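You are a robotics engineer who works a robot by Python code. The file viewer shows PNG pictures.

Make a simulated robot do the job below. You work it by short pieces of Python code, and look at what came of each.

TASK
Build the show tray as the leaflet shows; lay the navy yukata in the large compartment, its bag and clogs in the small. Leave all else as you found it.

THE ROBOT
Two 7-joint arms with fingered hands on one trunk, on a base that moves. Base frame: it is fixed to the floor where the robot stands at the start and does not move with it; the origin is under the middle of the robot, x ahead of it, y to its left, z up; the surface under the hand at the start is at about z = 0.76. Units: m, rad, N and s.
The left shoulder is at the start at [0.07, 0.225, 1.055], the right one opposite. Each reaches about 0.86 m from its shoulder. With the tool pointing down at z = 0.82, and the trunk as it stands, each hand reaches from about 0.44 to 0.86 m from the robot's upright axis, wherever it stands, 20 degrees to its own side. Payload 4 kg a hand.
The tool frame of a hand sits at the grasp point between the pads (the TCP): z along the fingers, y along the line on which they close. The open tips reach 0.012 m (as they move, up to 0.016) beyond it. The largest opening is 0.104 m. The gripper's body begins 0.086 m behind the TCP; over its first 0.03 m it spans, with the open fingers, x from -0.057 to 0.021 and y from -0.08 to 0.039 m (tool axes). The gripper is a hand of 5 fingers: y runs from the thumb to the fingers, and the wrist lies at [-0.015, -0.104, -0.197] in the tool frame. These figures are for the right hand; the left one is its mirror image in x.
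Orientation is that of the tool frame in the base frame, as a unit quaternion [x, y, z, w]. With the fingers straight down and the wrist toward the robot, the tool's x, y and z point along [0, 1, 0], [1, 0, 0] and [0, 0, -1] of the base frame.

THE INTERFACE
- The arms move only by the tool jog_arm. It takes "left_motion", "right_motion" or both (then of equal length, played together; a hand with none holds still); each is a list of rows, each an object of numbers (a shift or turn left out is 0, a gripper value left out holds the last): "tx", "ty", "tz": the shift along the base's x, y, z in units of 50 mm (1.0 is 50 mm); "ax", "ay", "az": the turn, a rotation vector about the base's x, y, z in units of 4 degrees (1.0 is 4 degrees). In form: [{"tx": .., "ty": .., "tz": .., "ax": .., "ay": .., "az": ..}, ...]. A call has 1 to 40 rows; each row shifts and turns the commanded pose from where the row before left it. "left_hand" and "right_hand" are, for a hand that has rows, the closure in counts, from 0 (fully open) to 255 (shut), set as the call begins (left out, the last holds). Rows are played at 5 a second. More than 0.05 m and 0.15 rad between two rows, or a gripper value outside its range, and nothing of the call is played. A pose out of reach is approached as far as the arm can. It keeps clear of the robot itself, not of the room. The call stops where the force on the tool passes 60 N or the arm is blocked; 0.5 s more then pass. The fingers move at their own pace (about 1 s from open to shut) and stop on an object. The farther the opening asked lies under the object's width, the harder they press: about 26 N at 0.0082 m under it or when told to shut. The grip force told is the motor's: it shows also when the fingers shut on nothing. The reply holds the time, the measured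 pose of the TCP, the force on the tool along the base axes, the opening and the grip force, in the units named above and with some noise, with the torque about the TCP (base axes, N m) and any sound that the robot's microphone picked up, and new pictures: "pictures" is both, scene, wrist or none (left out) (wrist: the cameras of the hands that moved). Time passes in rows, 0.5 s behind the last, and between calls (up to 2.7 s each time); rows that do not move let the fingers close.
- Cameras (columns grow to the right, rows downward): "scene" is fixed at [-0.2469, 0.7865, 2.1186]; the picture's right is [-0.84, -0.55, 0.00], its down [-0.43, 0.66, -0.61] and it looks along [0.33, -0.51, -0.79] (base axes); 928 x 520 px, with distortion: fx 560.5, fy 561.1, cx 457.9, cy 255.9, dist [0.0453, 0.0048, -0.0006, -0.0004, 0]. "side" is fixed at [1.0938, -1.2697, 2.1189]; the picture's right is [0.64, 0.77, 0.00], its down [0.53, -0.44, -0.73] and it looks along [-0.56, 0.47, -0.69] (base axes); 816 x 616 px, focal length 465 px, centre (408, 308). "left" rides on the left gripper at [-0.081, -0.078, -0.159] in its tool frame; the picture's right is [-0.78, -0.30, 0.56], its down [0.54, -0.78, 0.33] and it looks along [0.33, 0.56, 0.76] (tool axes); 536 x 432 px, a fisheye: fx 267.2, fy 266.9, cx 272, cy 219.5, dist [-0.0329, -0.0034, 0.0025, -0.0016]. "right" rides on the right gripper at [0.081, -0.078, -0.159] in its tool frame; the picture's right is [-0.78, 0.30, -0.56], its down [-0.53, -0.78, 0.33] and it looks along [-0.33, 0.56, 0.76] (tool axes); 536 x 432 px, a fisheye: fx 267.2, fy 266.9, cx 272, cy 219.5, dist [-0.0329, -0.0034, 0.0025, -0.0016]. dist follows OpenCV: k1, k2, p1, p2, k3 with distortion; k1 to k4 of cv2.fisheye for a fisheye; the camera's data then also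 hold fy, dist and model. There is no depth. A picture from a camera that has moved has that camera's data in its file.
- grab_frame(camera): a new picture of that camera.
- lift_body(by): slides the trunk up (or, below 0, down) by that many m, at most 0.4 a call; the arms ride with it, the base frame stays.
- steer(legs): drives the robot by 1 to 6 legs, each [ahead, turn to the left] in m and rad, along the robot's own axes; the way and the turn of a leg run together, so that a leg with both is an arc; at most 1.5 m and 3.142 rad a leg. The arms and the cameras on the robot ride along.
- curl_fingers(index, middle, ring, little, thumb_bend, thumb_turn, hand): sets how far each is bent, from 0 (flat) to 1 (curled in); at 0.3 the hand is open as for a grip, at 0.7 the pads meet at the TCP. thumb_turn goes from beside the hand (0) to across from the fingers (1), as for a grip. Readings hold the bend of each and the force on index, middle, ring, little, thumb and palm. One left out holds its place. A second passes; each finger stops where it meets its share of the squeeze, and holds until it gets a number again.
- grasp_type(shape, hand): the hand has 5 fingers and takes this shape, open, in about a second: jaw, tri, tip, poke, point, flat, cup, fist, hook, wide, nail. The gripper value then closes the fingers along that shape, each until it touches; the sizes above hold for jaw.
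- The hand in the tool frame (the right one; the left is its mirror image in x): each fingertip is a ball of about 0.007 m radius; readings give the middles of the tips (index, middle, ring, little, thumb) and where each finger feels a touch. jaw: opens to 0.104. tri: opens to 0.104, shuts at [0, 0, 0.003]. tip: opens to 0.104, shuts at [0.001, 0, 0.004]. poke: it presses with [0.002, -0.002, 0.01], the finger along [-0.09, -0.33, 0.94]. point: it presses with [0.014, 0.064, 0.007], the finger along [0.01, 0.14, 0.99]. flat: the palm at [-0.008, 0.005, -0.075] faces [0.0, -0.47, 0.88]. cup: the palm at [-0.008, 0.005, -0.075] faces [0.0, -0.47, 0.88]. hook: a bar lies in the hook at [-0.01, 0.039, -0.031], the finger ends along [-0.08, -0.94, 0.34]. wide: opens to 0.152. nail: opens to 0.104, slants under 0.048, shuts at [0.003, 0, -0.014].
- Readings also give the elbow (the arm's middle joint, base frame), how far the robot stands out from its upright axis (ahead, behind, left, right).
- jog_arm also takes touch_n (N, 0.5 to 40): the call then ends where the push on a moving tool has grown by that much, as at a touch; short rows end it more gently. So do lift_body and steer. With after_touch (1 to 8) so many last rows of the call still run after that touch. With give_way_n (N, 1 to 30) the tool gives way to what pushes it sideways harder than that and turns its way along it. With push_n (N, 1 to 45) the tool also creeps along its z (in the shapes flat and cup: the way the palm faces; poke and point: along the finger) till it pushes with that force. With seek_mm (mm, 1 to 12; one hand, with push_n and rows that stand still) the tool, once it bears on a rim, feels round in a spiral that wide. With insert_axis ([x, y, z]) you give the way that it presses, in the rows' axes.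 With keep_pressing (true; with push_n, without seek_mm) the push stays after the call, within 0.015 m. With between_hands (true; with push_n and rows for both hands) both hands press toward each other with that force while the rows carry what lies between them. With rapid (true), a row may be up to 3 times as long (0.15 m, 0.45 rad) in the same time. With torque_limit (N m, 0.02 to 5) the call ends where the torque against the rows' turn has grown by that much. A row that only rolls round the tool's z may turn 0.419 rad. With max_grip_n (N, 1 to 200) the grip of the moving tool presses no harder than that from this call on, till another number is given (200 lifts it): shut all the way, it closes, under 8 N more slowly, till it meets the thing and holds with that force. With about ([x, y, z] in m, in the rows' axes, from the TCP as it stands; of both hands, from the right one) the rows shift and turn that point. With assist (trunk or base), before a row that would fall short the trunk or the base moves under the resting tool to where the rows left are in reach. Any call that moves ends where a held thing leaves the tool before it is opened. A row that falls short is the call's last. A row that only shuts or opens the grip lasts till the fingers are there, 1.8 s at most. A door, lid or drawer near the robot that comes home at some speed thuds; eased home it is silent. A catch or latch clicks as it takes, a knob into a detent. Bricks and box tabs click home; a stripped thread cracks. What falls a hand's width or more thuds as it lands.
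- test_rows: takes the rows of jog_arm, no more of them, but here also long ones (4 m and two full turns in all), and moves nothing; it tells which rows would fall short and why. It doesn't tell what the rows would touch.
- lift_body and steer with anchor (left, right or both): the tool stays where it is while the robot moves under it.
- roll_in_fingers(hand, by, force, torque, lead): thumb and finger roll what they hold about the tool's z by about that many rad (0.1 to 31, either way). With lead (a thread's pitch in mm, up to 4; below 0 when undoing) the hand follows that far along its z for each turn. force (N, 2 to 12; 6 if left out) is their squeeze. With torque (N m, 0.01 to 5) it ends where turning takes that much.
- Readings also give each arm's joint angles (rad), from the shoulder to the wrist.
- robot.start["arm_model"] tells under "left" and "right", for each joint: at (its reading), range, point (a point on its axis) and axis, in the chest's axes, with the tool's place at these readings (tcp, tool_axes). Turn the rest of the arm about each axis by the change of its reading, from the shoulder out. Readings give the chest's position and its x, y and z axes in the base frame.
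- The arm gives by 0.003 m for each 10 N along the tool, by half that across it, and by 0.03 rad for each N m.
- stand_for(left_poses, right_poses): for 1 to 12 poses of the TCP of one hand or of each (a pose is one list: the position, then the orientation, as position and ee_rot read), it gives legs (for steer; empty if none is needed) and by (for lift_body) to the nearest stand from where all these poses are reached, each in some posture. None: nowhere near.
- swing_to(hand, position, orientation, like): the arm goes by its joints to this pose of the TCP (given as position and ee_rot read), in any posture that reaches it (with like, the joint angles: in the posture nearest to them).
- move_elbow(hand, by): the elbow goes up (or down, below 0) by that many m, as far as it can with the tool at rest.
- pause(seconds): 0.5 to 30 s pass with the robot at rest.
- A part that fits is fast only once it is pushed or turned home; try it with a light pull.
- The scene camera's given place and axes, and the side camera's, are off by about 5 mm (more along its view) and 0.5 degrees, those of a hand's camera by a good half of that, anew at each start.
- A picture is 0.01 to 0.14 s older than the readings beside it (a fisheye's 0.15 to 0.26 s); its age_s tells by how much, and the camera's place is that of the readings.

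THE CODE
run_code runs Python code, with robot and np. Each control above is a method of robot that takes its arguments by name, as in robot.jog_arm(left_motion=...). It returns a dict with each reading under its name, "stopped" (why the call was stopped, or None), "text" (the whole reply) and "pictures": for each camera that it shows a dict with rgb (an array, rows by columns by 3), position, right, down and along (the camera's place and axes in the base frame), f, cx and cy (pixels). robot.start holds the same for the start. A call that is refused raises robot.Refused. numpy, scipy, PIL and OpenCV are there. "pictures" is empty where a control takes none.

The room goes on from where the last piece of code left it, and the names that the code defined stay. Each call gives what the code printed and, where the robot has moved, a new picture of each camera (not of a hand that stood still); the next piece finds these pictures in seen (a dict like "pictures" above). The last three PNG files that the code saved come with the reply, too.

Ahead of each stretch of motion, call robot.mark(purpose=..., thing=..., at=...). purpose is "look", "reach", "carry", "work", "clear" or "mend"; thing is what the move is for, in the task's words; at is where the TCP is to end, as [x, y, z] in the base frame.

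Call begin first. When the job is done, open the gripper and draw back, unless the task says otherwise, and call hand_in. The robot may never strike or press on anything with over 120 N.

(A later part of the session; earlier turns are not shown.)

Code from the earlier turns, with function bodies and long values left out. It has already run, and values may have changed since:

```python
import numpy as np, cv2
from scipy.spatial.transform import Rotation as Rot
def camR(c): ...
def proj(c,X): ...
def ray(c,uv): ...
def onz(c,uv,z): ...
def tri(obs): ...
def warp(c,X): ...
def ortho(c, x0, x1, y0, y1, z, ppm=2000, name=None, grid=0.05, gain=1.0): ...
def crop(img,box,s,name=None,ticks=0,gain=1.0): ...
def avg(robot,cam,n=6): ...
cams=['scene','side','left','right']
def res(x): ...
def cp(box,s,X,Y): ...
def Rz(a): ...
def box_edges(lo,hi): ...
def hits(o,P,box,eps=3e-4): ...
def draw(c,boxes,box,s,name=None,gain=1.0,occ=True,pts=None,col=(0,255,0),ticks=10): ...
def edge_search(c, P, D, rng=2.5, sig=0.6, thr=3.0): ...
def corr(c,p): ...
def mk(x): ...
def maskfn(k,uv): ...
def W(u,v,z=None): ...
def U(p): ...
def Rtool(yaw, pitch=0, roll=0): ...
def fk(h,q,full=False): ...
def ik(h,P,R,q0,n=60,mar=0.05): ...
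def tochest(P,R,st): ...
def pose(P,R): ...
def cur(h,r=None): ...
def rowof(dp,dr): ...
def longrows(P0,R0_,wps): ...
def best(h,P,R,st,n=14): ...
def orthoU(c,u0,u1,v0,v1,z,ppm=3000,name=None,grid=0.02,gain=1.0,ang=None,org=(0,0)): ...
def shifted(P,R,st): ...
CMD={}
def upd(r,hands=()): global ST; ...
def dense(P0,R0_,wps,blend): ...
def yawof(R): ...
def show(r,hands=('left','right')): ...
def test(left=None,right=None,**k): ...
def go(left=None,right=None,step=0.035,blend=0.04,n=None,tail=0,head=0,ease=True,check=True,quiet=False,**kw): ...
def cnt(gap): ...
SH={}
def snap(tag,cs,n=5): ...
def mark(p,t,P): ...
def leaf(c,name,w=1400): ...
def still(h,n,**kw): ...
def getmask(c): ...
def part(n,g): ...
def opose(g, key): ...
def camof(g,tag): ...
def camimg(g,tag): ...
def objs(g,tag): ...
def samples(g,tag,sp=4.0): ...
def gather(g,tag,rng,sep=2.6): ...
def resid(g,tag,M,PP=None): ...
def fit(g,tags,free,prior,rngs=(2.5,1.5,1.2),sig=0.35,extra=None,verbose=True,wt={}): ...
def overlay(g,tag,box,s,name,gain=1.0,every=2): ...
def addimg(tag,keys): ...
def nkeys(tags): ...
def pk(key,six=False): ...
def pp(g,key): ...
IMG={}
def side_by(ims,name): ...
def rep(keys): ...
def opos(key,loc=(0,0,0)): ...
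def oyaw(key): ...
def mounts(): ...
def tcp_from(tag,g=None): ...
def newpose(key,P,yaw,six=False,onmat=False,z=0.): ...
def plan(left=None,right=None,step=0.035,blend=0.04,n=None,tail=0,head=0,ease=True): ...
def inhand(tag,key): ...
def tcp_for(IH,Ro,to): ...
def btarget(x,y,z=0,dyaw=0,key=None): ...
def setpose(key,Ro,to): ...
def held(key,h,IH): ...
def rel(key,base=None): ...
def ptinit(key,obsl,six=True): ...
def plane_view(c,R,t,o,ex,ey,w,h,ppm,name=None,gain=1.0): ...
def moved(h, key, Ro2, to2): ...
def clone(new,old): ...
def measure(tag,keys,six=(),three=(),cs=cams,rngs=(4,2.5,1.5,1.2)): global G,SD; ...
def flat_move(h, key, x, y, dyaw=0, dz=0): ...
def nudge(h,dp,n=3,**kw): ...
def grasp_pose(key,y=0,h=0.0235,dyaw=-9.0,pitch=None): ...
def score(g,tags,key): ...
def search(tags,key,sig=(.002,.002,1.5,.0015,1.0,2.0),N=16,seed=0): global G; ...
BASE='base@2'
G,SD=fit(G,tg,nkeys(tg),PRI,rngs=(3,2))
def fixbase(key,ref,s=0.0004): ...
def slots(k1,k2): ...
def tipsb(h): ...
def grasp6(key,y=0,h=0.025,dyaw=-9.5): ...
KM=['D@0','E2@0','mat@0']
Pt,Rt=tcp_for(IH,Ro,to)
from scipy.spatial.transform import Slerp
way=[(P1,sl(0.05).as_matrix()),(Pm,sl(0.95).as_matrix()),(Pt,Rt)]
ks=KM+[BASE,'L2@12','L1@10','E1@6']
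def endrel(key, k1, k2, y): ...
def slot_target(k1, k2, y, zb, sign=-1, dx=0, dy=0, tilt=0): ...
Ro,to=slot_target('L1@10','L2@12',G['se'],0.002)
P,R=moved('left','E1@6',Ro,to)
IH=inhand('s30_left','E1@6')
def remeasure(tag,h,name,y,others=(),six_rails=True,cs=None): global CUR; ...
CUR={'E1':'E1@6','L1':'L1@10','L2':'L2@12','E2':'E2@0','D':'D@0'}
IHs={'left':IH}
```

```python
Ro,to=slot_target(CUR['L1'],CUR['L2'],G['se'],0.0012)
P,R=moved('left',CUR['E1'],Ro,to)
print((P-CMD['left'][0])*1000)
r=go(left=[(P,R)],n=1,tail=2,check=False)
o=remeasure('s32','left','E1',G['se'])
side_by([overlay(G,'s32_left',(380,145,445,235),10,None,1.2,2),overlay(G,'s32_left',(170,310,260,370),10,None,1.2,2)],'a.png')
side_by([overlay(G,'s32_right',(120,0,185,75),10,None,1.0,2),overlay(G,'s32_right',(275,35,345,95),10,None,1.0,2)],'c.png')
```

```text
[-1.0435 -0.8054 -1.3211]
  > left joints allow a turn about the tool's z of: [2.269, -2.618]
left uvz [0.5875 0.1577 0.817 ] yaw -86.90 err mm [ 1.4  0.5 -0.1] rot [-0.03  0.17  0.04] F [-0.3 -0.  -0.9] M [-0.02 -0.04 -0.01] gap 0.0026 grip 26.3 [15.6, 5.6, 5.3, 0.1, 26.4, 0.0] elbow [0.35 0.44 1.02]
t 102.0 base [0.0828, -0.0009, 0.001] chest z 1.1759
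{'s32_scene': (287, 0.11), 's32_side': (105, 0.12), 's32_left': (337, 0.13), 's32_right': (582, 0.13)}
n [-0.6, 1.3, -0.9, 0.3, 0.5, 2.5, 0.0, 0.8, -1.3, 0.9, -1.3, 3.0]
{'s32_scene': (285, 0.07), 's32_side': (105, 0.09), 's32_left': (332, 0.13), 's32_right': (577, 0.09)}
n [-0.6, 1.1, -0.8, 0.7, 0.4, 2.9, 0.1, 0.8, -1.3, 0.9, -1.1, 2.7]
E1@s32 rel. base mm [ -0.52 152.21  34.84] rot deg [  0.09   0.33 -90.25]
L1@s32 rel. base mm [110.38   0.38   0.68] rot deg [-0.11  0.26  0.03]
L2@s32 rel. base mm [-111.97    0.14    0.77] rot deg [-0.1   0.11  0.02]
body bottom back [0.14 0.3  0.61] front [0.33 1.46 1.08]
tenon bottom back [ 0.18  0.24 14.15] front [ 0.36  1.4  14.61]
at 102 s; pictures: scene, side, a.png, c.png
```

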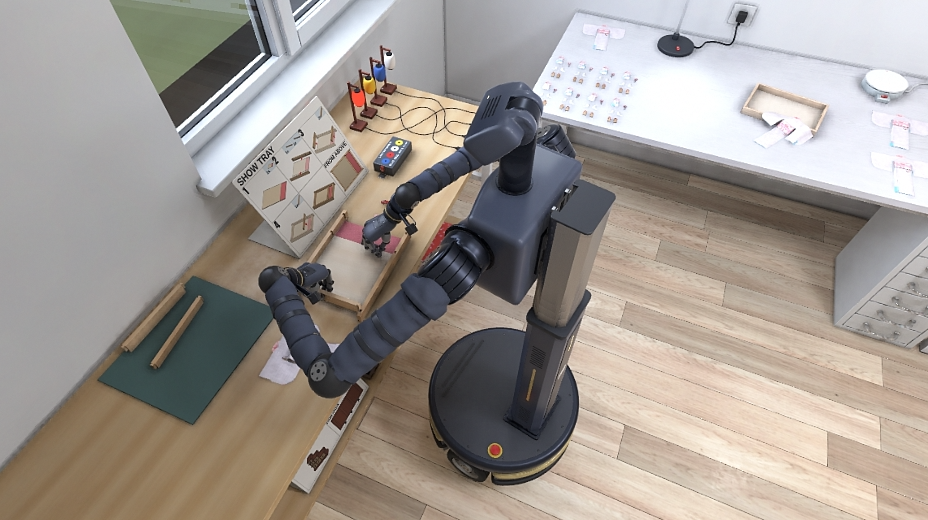

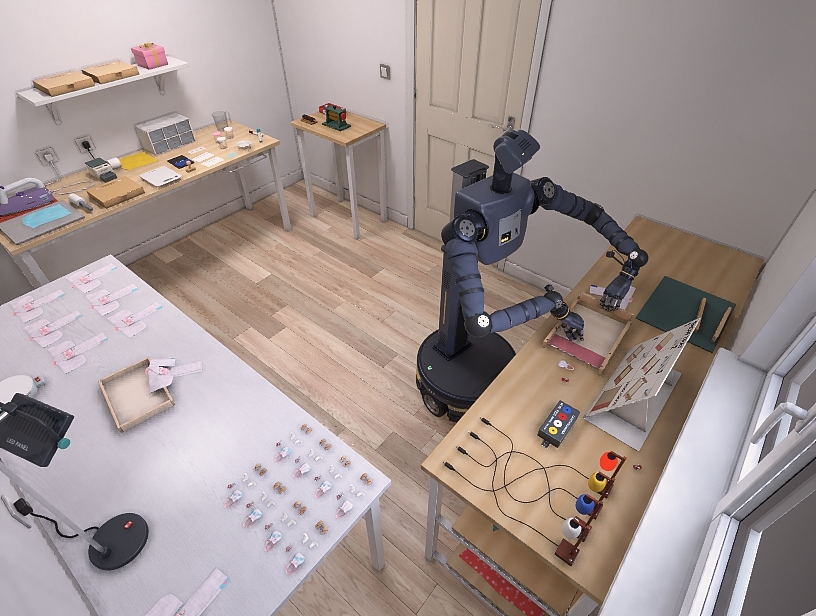

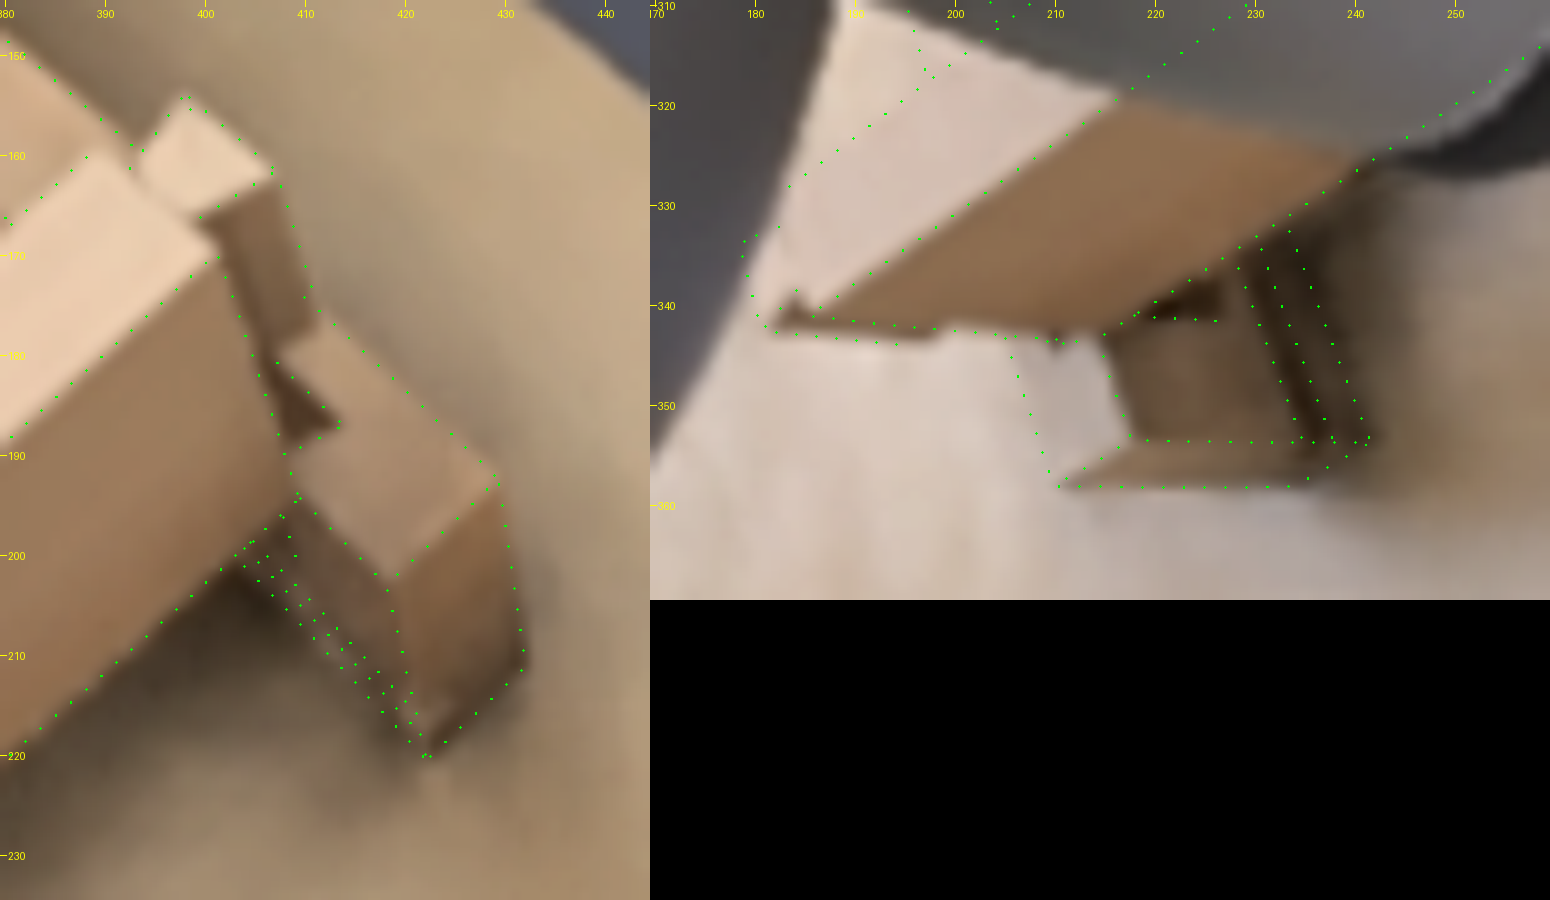

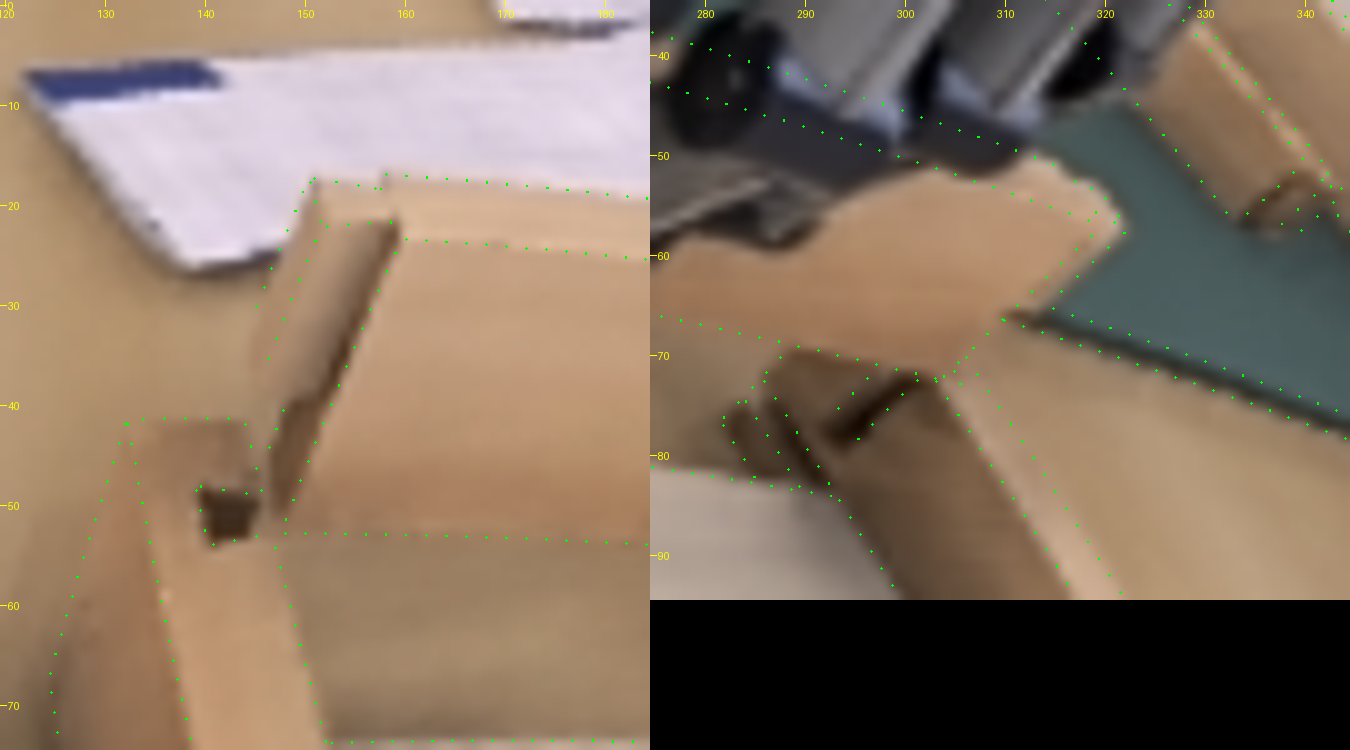

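```python
Ro,to=slot_target(CUR['L1'],CUR['L2'],G['se'],0.0006)
P,R=moved('left',CUR['E1'],Ro,to)
Rm=Slerp([0,1],Rot.from_matrix([CMD['left'][1],R]))(0.7).as_matrix()
print((P-CMD['left'][0])*1000)
def rows_to(h,poses):
    P0,R0=CMD[h]; rows=[]
    for P,R in poses:
        d=(P-P0)/0.05; a=np.degrees(Rot.from_matrix(R@R0.T).as_rotvec())/4
        rows.append(dict(tx=float(d[0]),ty=float(d[1]),tz=float(d[2]),ax=float(a[0]),ay=float(a[1]),az=float(a[2]))); P0,R0=P,R
    return rows
ps=[(P,Rm)]+[(P-np.array([0,0,z]),Rm) for z in (0.001,0.002,0.0035,0.005,0.007,0.009,0.011)]
r=robot.jog_arm(left_motion=rows_to('left',ps),touch_n=2.0)
CMD['left']=ps[-1]; upd(r); show(r,['left']); print(r['stopped']); print(r['text'][:600])
```

```text
[-0.118  -0.8113 -0.2359]
STOPPED: stopped in row 8 (left hand): the force on the tool changed by as much as was asked; the commanded pose now lies on the row's line, as far along as the tool got
  > left joints allow a turn about the tool's z of: [2.269, -2.618]
  > stopped in row 8 (left hand): the force on the tool changed by as much as was asked; the commanded pose now lies on the row's line, as far along as the tool got
left uvz [0.5877 0.1545 0.8095] yaw -86.46 err mm [ 1.8 -1.9  3.7] rot [-0.25 -0.1   0.29] F [-1.2  0.3  0.6] M [-0.03 -0.1  -0.03] gap 0.0025 grip 26.2 [14.7, 5.5, 6.5, 0.0, 26.4, 0.0] elbow [0.35 0.44 1.02]
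t 104.3 base [0.0828, -0.0009, 0.001] chest z 1.1759
stopped in row 8 (left hand): the force on the tool changed by as much as was asked; the commanded pose now lies on the row's line, as far along as the tool got
time: 104.3
left_position: [0.5508, 0.2566, 0.8095]
left_ee_rot: [0.999, 0.031, 0.005, 0.029]
left_wrist_force: [-1.2, 0.1, 0.6]
left_moment: [-0.01, -0.1, -0.03]
left_finger_gap: 0.0025
left_gripper_force: 26.2
left_shape: jaw
left_bend: [0.69, 0.7, 0.71, 0.72, 0.65, 1.0]
left_finger forces: [14.7, 5.5, 6.5, 0.0, 26.4, 0.0]
left_fingertips: [[-0.0073, 0.0078, 0.0034], [0.0111, 0.0052, 0.0022], [0.0268, 0.0035, -0.0006], [0.0416, 0.004, -0.0133], [-0.0013, -0.0143, 0.003]]
left_touch: [[-0.0086, 0.0045, 0.0049], [0.0097, 0.0017, 0.0029], [0.026, -0.0014, 0.0007], -, [-0.0001, -0.0091, 0.0037]]
at 104 s; pictures: scene, left, side
```

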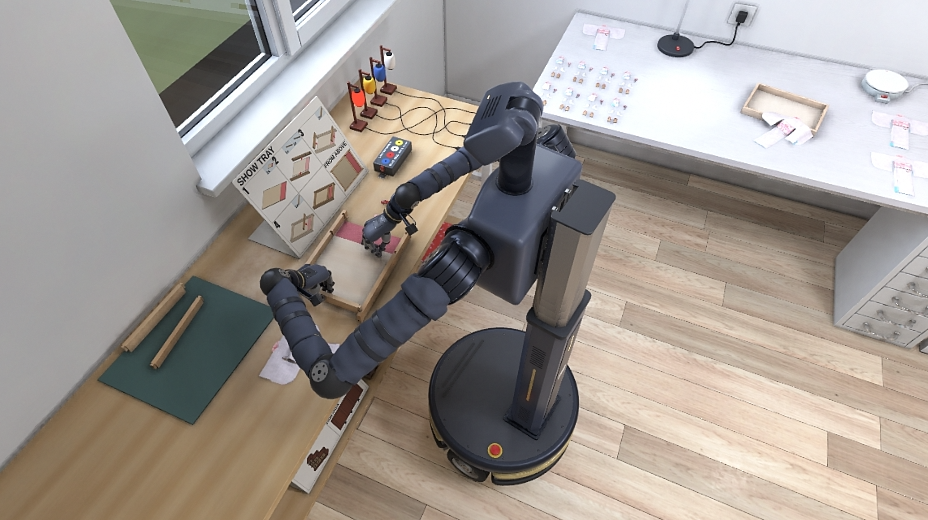

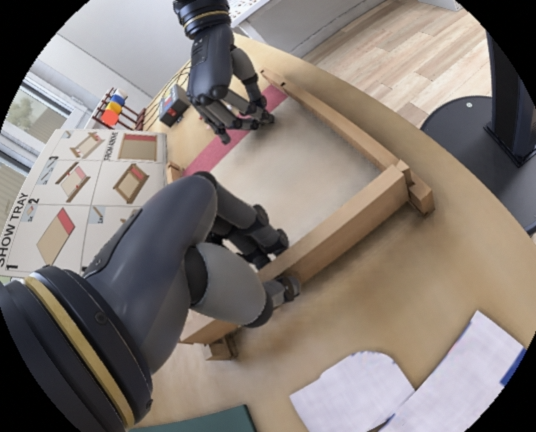

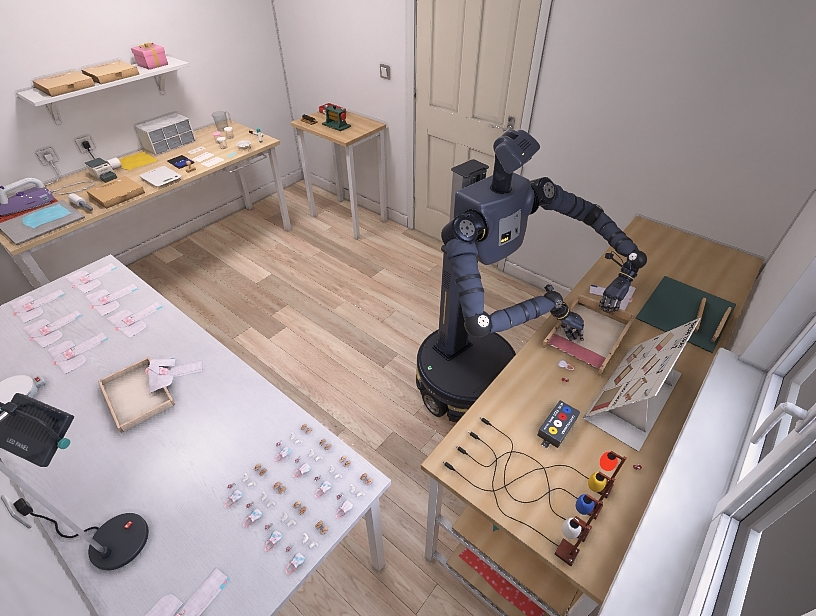

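```python
CMD['left']=(np.r_[P[:2],min(cur('left')[0][2],P[2]-0.009)],Rm)
snap('s33',cams,5)
def remeasure2(tag,h,name,y,others=(),sig=(.001,.001,0.7,.002,2.0,1.0),N=12,cs=None,fresh=True):
    cs=cs or cams
    if fresh: snap(tag,cs,5)
    new={}
    for nme in (name,'L1','L2'):
        o=CUR[nme]; k='%s@%s'%(nme,tag)
        if k!=o: clone(k,o)
        new[nme]=k
    if h and fresh is not None: held(new[name],h,IHs[h])
    CUR.update(new)
    ks=list(KM)+[BASE]+[CUR[o] for o in others]+[new['L2'],new['L1'],new[name]]
    for c in cs:
        if tag+'_'+c not in IMG: addimg(tag+'_'+c,ks)
    measure(tag,ks[:-1],cs=cs,rngs=(3,2))
    for c in cs: IMG[tag+'_'+c]=ks
    search([tag+'_'+c for c in cs],new[name],sig,N)
    measure(tag,ks,six=list(new.values()),cs=cs,rngs=(2,1.5,1.2,1.2))
    for k in new.values(): rel(k)
    if h: IHs[h]=inhand(tag+'_'+h,new[name])
    return endrel(new[name],new['L1'],new['L2'],y)
o=remeasure2('s33','left','E1',G['se'],fresh=False)
side_by([overlay(G,'s33_left',(380,145,445,235),10,None,1.2,2),overlay(G,'s33_left',(170,310,260,370),10,None,1.2,2)],'a.png')
side_by([overlay(G,'s33_right',(120,10,185,85),10,None,1.0,2),overlay(G,'s33_right',(275,35,345,95),10,None,1.0,2)],'c.png')
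```

```text
{'s33_scene': (276, 0.11), 's33_side': (94, 0.16), 's33_left': (261, 0.25), 's33_right': (505, 0.14)}
n [-1.1, -0.6, 0.7, -0.9, 0.5, 2.3, 0.7, 0.9, -1.0, 1.3, 2.6, 1.9]
scores [193, 193, 193, 193, 192, 192, 187, 166, 138, 137, 137, 40]
{'s33_scene': (281, 0.07), 's33_side': (99, 0.09), 's33_left': (359, 0.12), 's33_right': (571, 0.1)}
n [-1.4, -0.7, 0.1, -0.4, 0.2, 2.0, 0.3, 0.8, -1.2, 1.0, -0.1, 2.8]
E1@s33 rel. base mm [  1.18 149.96  27.62] rot deg [  1.71  -3.98 -89.5 ]
L1@s33 rel. base mm [110.61   0.8    0.78] rot deg [-0.14  2.31 -0.08]
L2@s33 rel. base mm [-112.04    0.23    0.87] rot deg [-0.12  0.18  0.03]
body bottom back [-0.1 -1.   0.1] front [  2.3   -2.29 -13.09]
tenon bottom back [-0.96 -0.66 13.6 ] front [ 1.44 -1.95  0.41]
at 104 s; pictures: a.png, c.png
```

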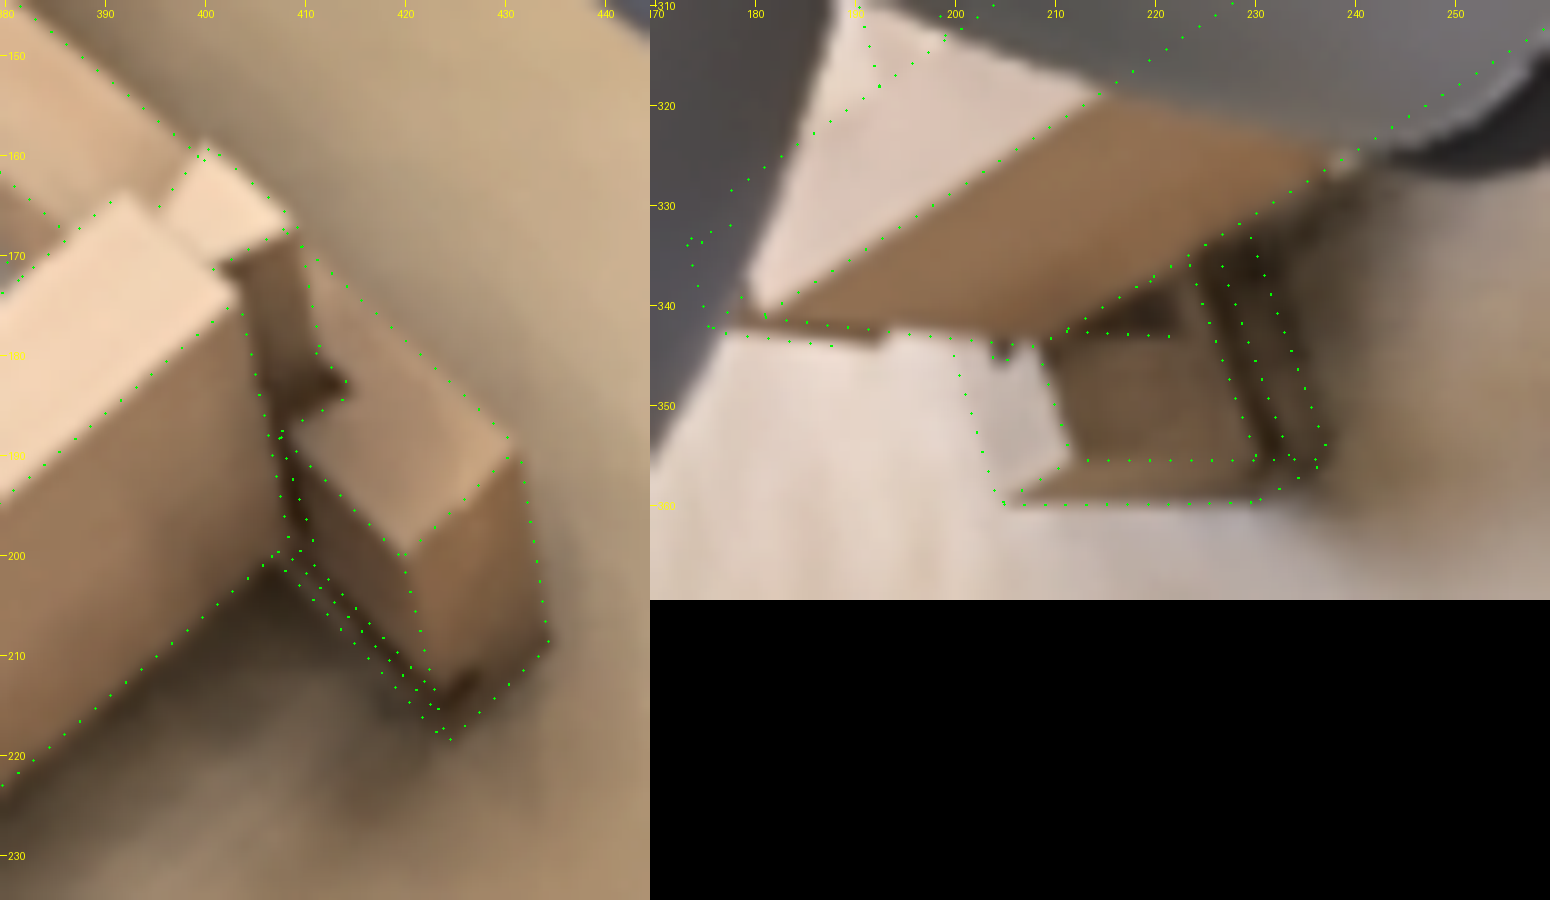

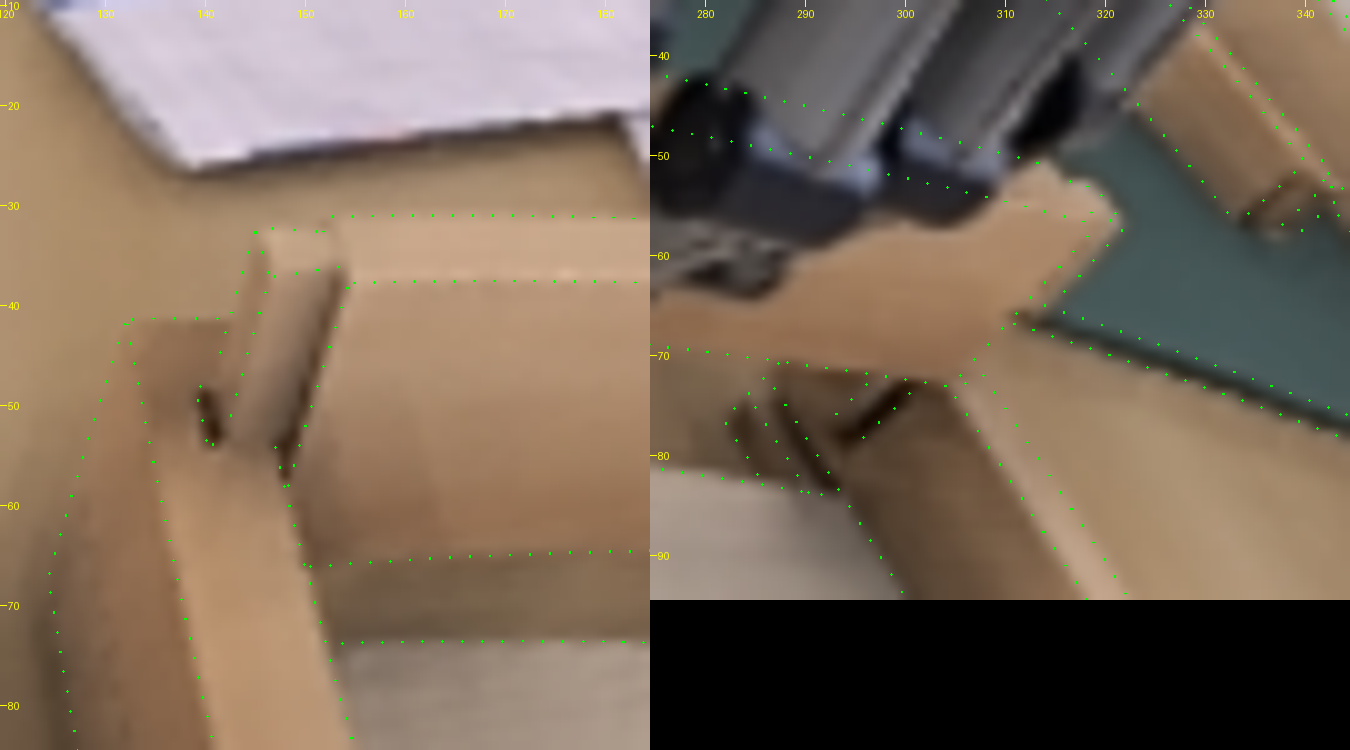

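```python
for t in ['s30','s31','s32','s33']:
    Pv,Rv=tcp_from(t+'_left'); print(t,np.round(U(Pv)*1000,2), np.round(np.degrees(Rot.from_matrix(Rv@Rt.T).as_rotvec()),2))
print(np.round(U(CMD['left'][0])*1000,2),np.round(np.degrees(Rot.from_matrix(CMD['left'][1]@Rt.T).as_rotvec()),2))
```

```text
s30 [586.9  154.97 828.97] [-0.45 -0.05  0.36]
s31 [587.56 156.82 818.78] [-0.52 -0.13  0.92]
s32 [586.55 156.85 817.24] [-0.48 -0.15  0.46]
s33 [586.83 155.07 810.05] [-0.86 -0.64  0.86]
[585.86 156.41 807.82] [-0.46 -0.65  0.5 ]
at 104 s; pictures: none, as the robot has not moved
```

```python
CMD['left']=(np.r_[CMD['left'][0][:2],0.8096],CMD['left'][1])
# upright rails from s32 as the reference
Ro,to=slot_target('L1@s32','L2@s32',G['se'],-0.0008,dx=-0.0007,dy=0.0003,tilt=-1.3)
P,R=moved('left',CUR['E1'],Ro,to)
print((P-CMD['left'][0])*1000,np.degrees(Rot.from_matrix(R@CMD['left'][1].T).as_rotvec()))
P0,R0=CMD['left']; sl=Slerp([0,1],Rot.from_matrix([R0,R]))
ps=[(P0+np.array([0,0,0.003]),R0),(np.r_[(P0[:2]+P[:2])/2,P[2]],sl(0.5).as_matrix()),(P,R),(P,R),(P,R)]
mark('work','end rail',P)
r=robot.jog_arm(left_motion=rows_to('left',ps)); CMD['left']=ps[-1]; upd(r); show(r,['left'])
o=remeasure2('s34','left','E1',G['se'],sig=(.0005,.0005,0.4,.001,1.0,0.5),N=6)
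def endviews(tag):
    side_by([overlay(G,tag+'_left',(380,145,445,235),10,None,1.2,2),overlay(G,tag+'_left',(170,310,260,370),10,None,1.2,2)],'a.png')
    side_by([overlay(G,tag+'_right',(120,10,185,85),10,None,1.0,2),overlay(G,tag+'_right',(275,35,345,95),10,None,1.0,2)],'c.png')
endviews('s34')
```

```text
[-1.8972  0.7119  5.5699] [ 0.939   2.5768 -0.3836]
  > left joints allow a turn about the tool's z of: [2.269, -3.491]
left uvz [0.584  0.156  0.8143] yaw -86.86 err mm [-0.1 -1.5 -0.9] rot [-0.2   0.08  0.15] F [-0.1  0.5  0.2] M [0.03 0.   0.04] gap 0.0021 grip 26.1 [15.6, 5.6, 4.4, 0.0, 25.4, 0.0] elbow [0.36 0.43 1.02]
t 105.5 base [0.0828, -0.0009, 0.001] chest z 1.1759
{'s34_scene': (269, 0.14), 's34_side': (95, 0.16), 's34_left': (252, 0.2), 's34_right': (510, 0.13)}
n [-0.3, -0.5, -0.2, -0.3, 0.3, 2.0, 1.0, 0.4, -0.9, 1.9, 0.1, 2.7]
scores [194, 194, 194, 194, 194, 194]
{'s34_scene': (284, 0.07), 's34_side': (100, 0.09), 's34_left': (348, 0.13), 's34_right': (560, 0.08)}
n [0.1, -0.6, -0.6, -1.0, -0.3, 1.4, 0.3, 0.8, -1.2, 1.0, -0.8, 3.1]
E1@s34 rel. base mm [ -1.38 151.25  32.69] rot deg [  0.57  -0.47 -90.06]
L1@s34 rel. base mm [110.8    1.     0.78] rot deg [-0.17  0.43 -0.17]
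L2@s34 rel. base mm [-111.88    0.46    0.91] rot deg [-0.21 -1.5   0.02]
body bottom back [-1.76 -0.98  0.01] front [ 0.31 -0.24 -2.54]
tenon bottom back [-1.91 -1.   13.54] front [ 0.15 -0.26 10.99]
at 105 s; pictures: scene, left, side, a.png, c.png
```

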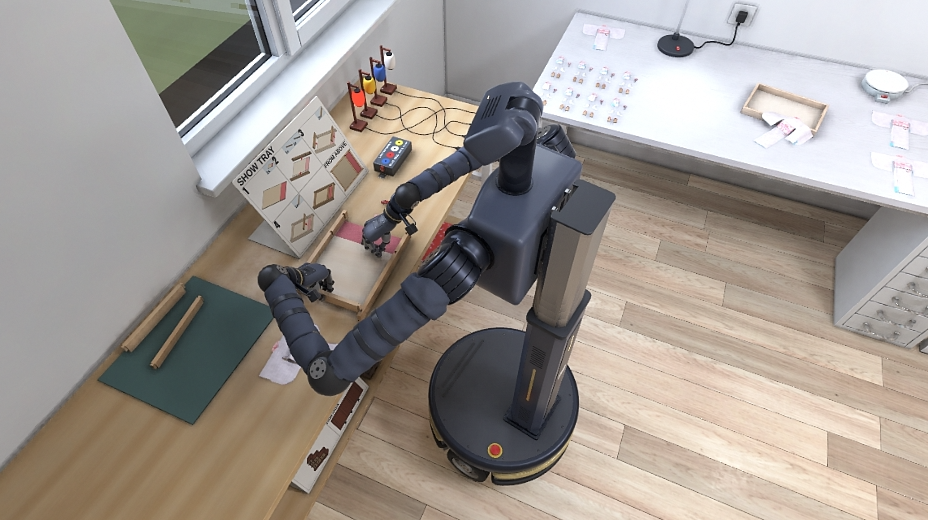

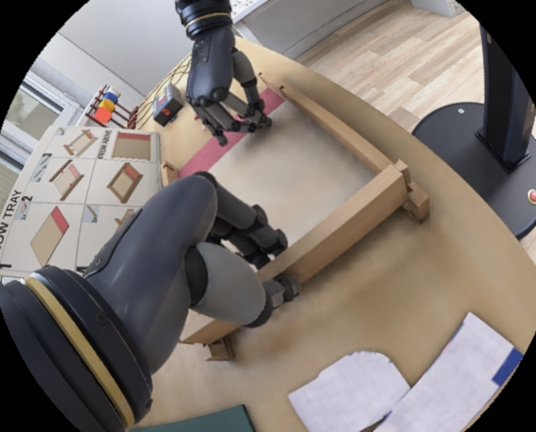

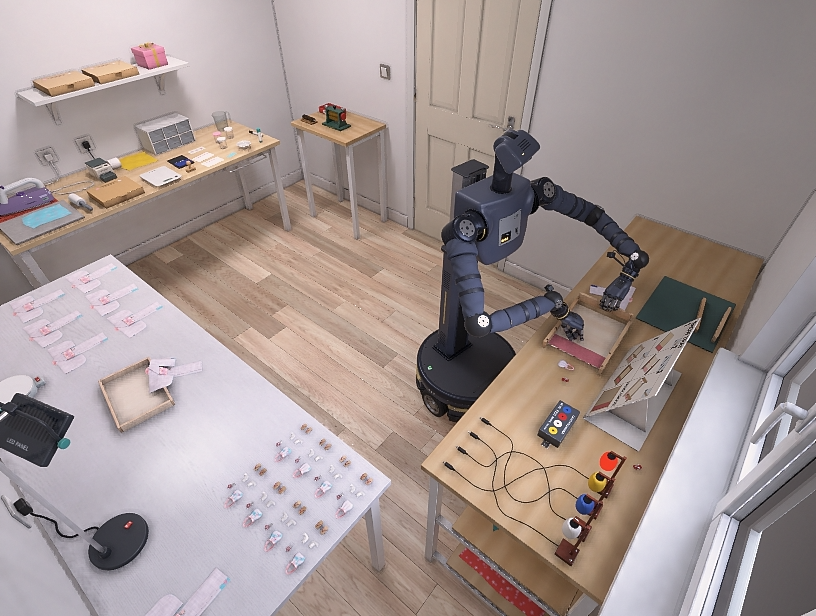

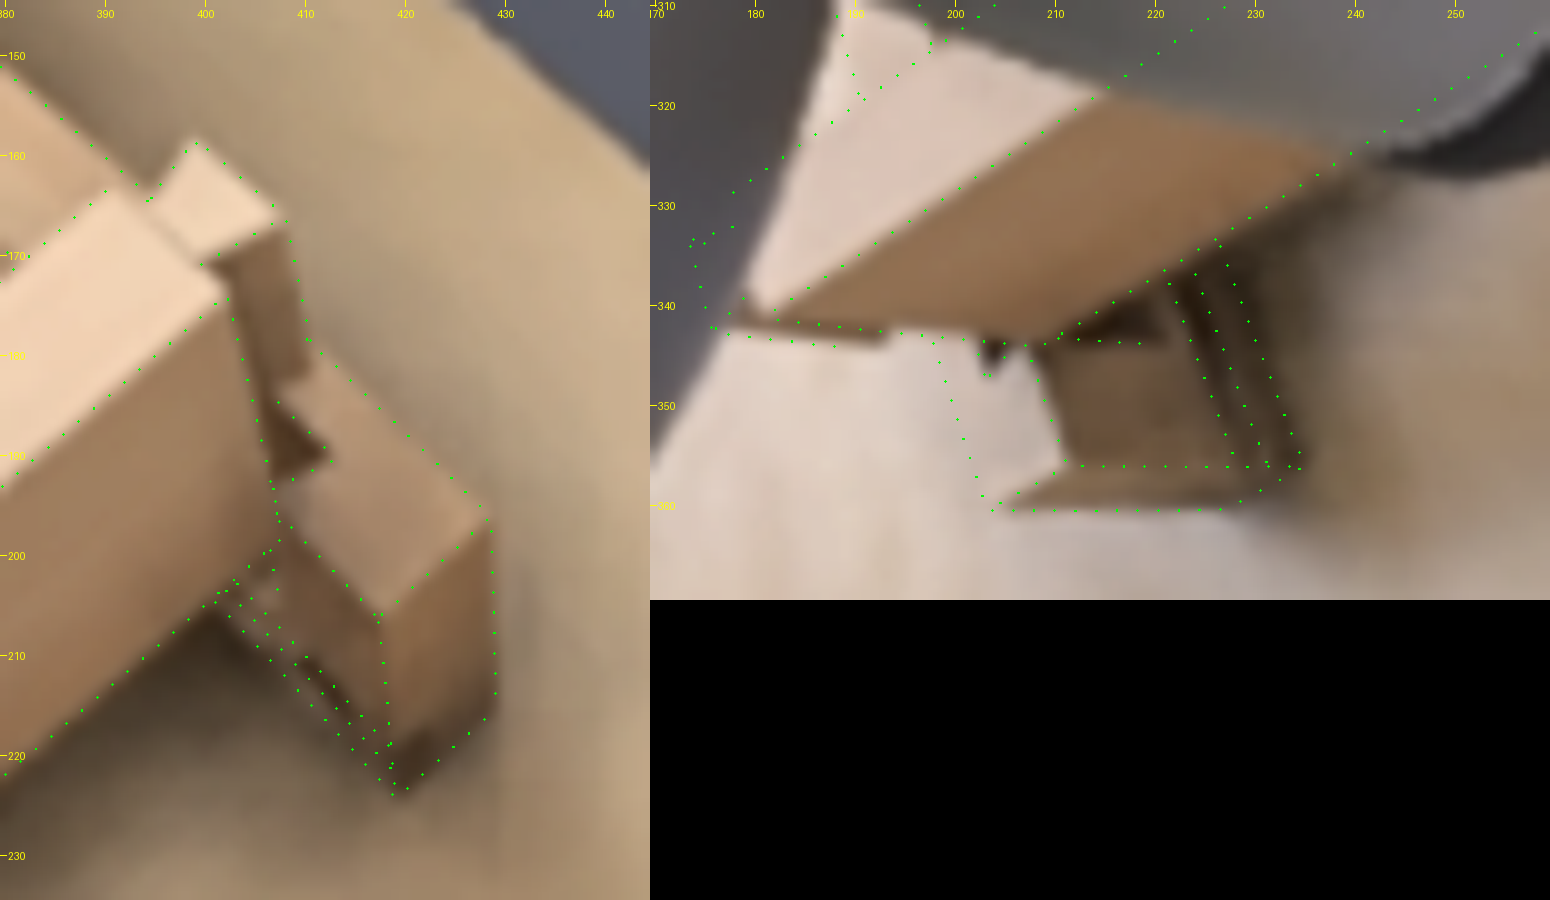

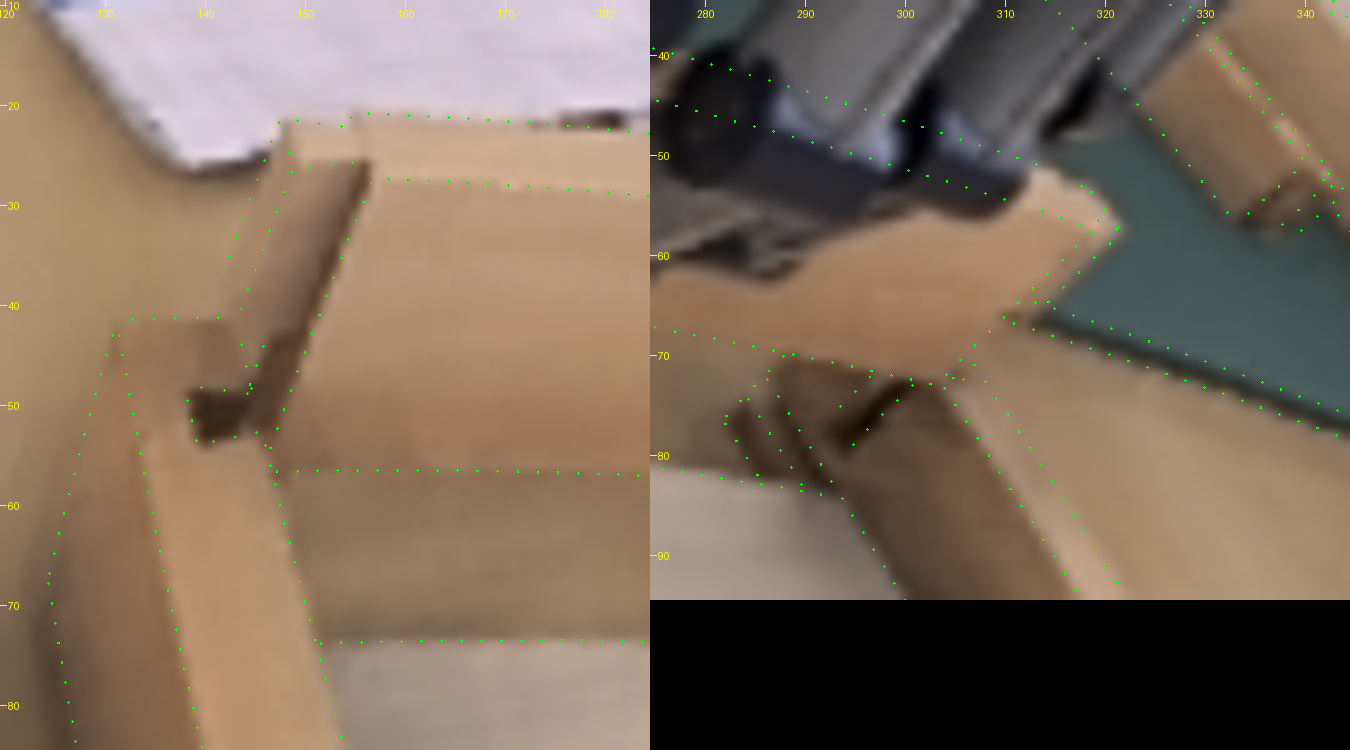

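```python
sa=opos(CUR['L1'],(-G['th']/2,G['se'],G['H'])); sb=opos('L2@s32',(G['th']/2,G['se'],G['H']))
clone('L2@up','L2@s32'); 
for a in 'xy': G['L2@up.'+a]=(G['L2@s32.'+a]+G['L2@s34.'+a])/2
Ro,to=slot_target(CUR['L1'],'L2@up',G['se'],-(G['H']-0.02)+0.0025,dx=0.0001,tilt=-0.1)
P,R=moved('left',CUR['E1'],Ro,to)
print((P-CMD['left'][0])*1000,np.degrees(Rot.from_matrix(R@CMD['left'][1].T).as_rotvec()))
P0,R0=CMD['left']; sl=Slerp([0,1],Rot.from_matrix([R0,R]))
ps=[(P0-np.array([0,0,0.002]),R0),(P0-np.array([0,0,0.005]),R0),(np.r_[(P0[:2]+P[:2])/2,P[2]+0.002],sl(0.6).as_matrix()),(P,R),(P,R),(P,R)]
r=robot.jog_arm(left_motion=rows_to('left',ps)); CMD['left']=ps[-1]; upd(r); show(r,['left'])
o=remeasure2('s35','left','E1',G['se'],sig=(.0005,.0005,0.4,.001,1.0,0.5),N=6)
endviews('s35')
```

```text
[ 1.3542  0.8268 -9.7557] [-0.1812  0.5351  0.2621]
  > left joints allow a turn about the tool's z of: [2.269, -3.491]
left uvz [0.587  0.1571 0.8047] yaw -86.96 err mm [ 1.4 -1.  -0.7] rot [-0.3  -0.11 -0.23] F [ 0.8  0.4 -0.4] M [0.02 0.04 0.01] gap 0.0021 grip 26.0 [15.2, 6.1, 3.8, 0.0, 25.2, 0.0] elbow [0.36 0.43 1.02]
t 106.7 base [0.0828, -0.0009, 0.001] chest z 1.1759
{'s35_scene': (274, 0.11), 's35_side': (96, 0.13), 's35_left': (244, 0.27), 's35_right': (510, 0.2)}
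n [0.5, 0.0, -0.1, -2.1, 0.8, 2.1, -0.2, 0.7, -1.4, 2.3, -2.1, 0.6]
scores [176, 175, 175, 175, 175, 175]
{'s35_scene': (287, 0.07), 's35_side': (105, 0.09), 's35_left': (329, 0.12), 's35_right': (563, 0.08)}
n [0.3, -0.3, -0.2, -1.2, 0.3, 2.4, 0.2, 0.7, -1.3, 1.4, -1.0, 2.5]
E1@s35 rel. base mm [ -0.45 151.9   23.41] rot deg [  0.09  -0.21 -90.57]
L1@s35 rel. base mm [110.61   0.98   0.85] rot deg [-0.05  0.45 -0.08]
L2@s35 rel. base mm [-112.59    0.41    0.96] rot deg [-0.15  0.11  0.2 ]
body bottom back [ -0.44  -1.17 -10.54] front [  1.5    1.41 -11.04]
tenon bottom back [-0.48 -1.15  2.99] front [1.45 1.43 2.49]
at 107 s; pictures: scene, left, side, a.png, c.png
```

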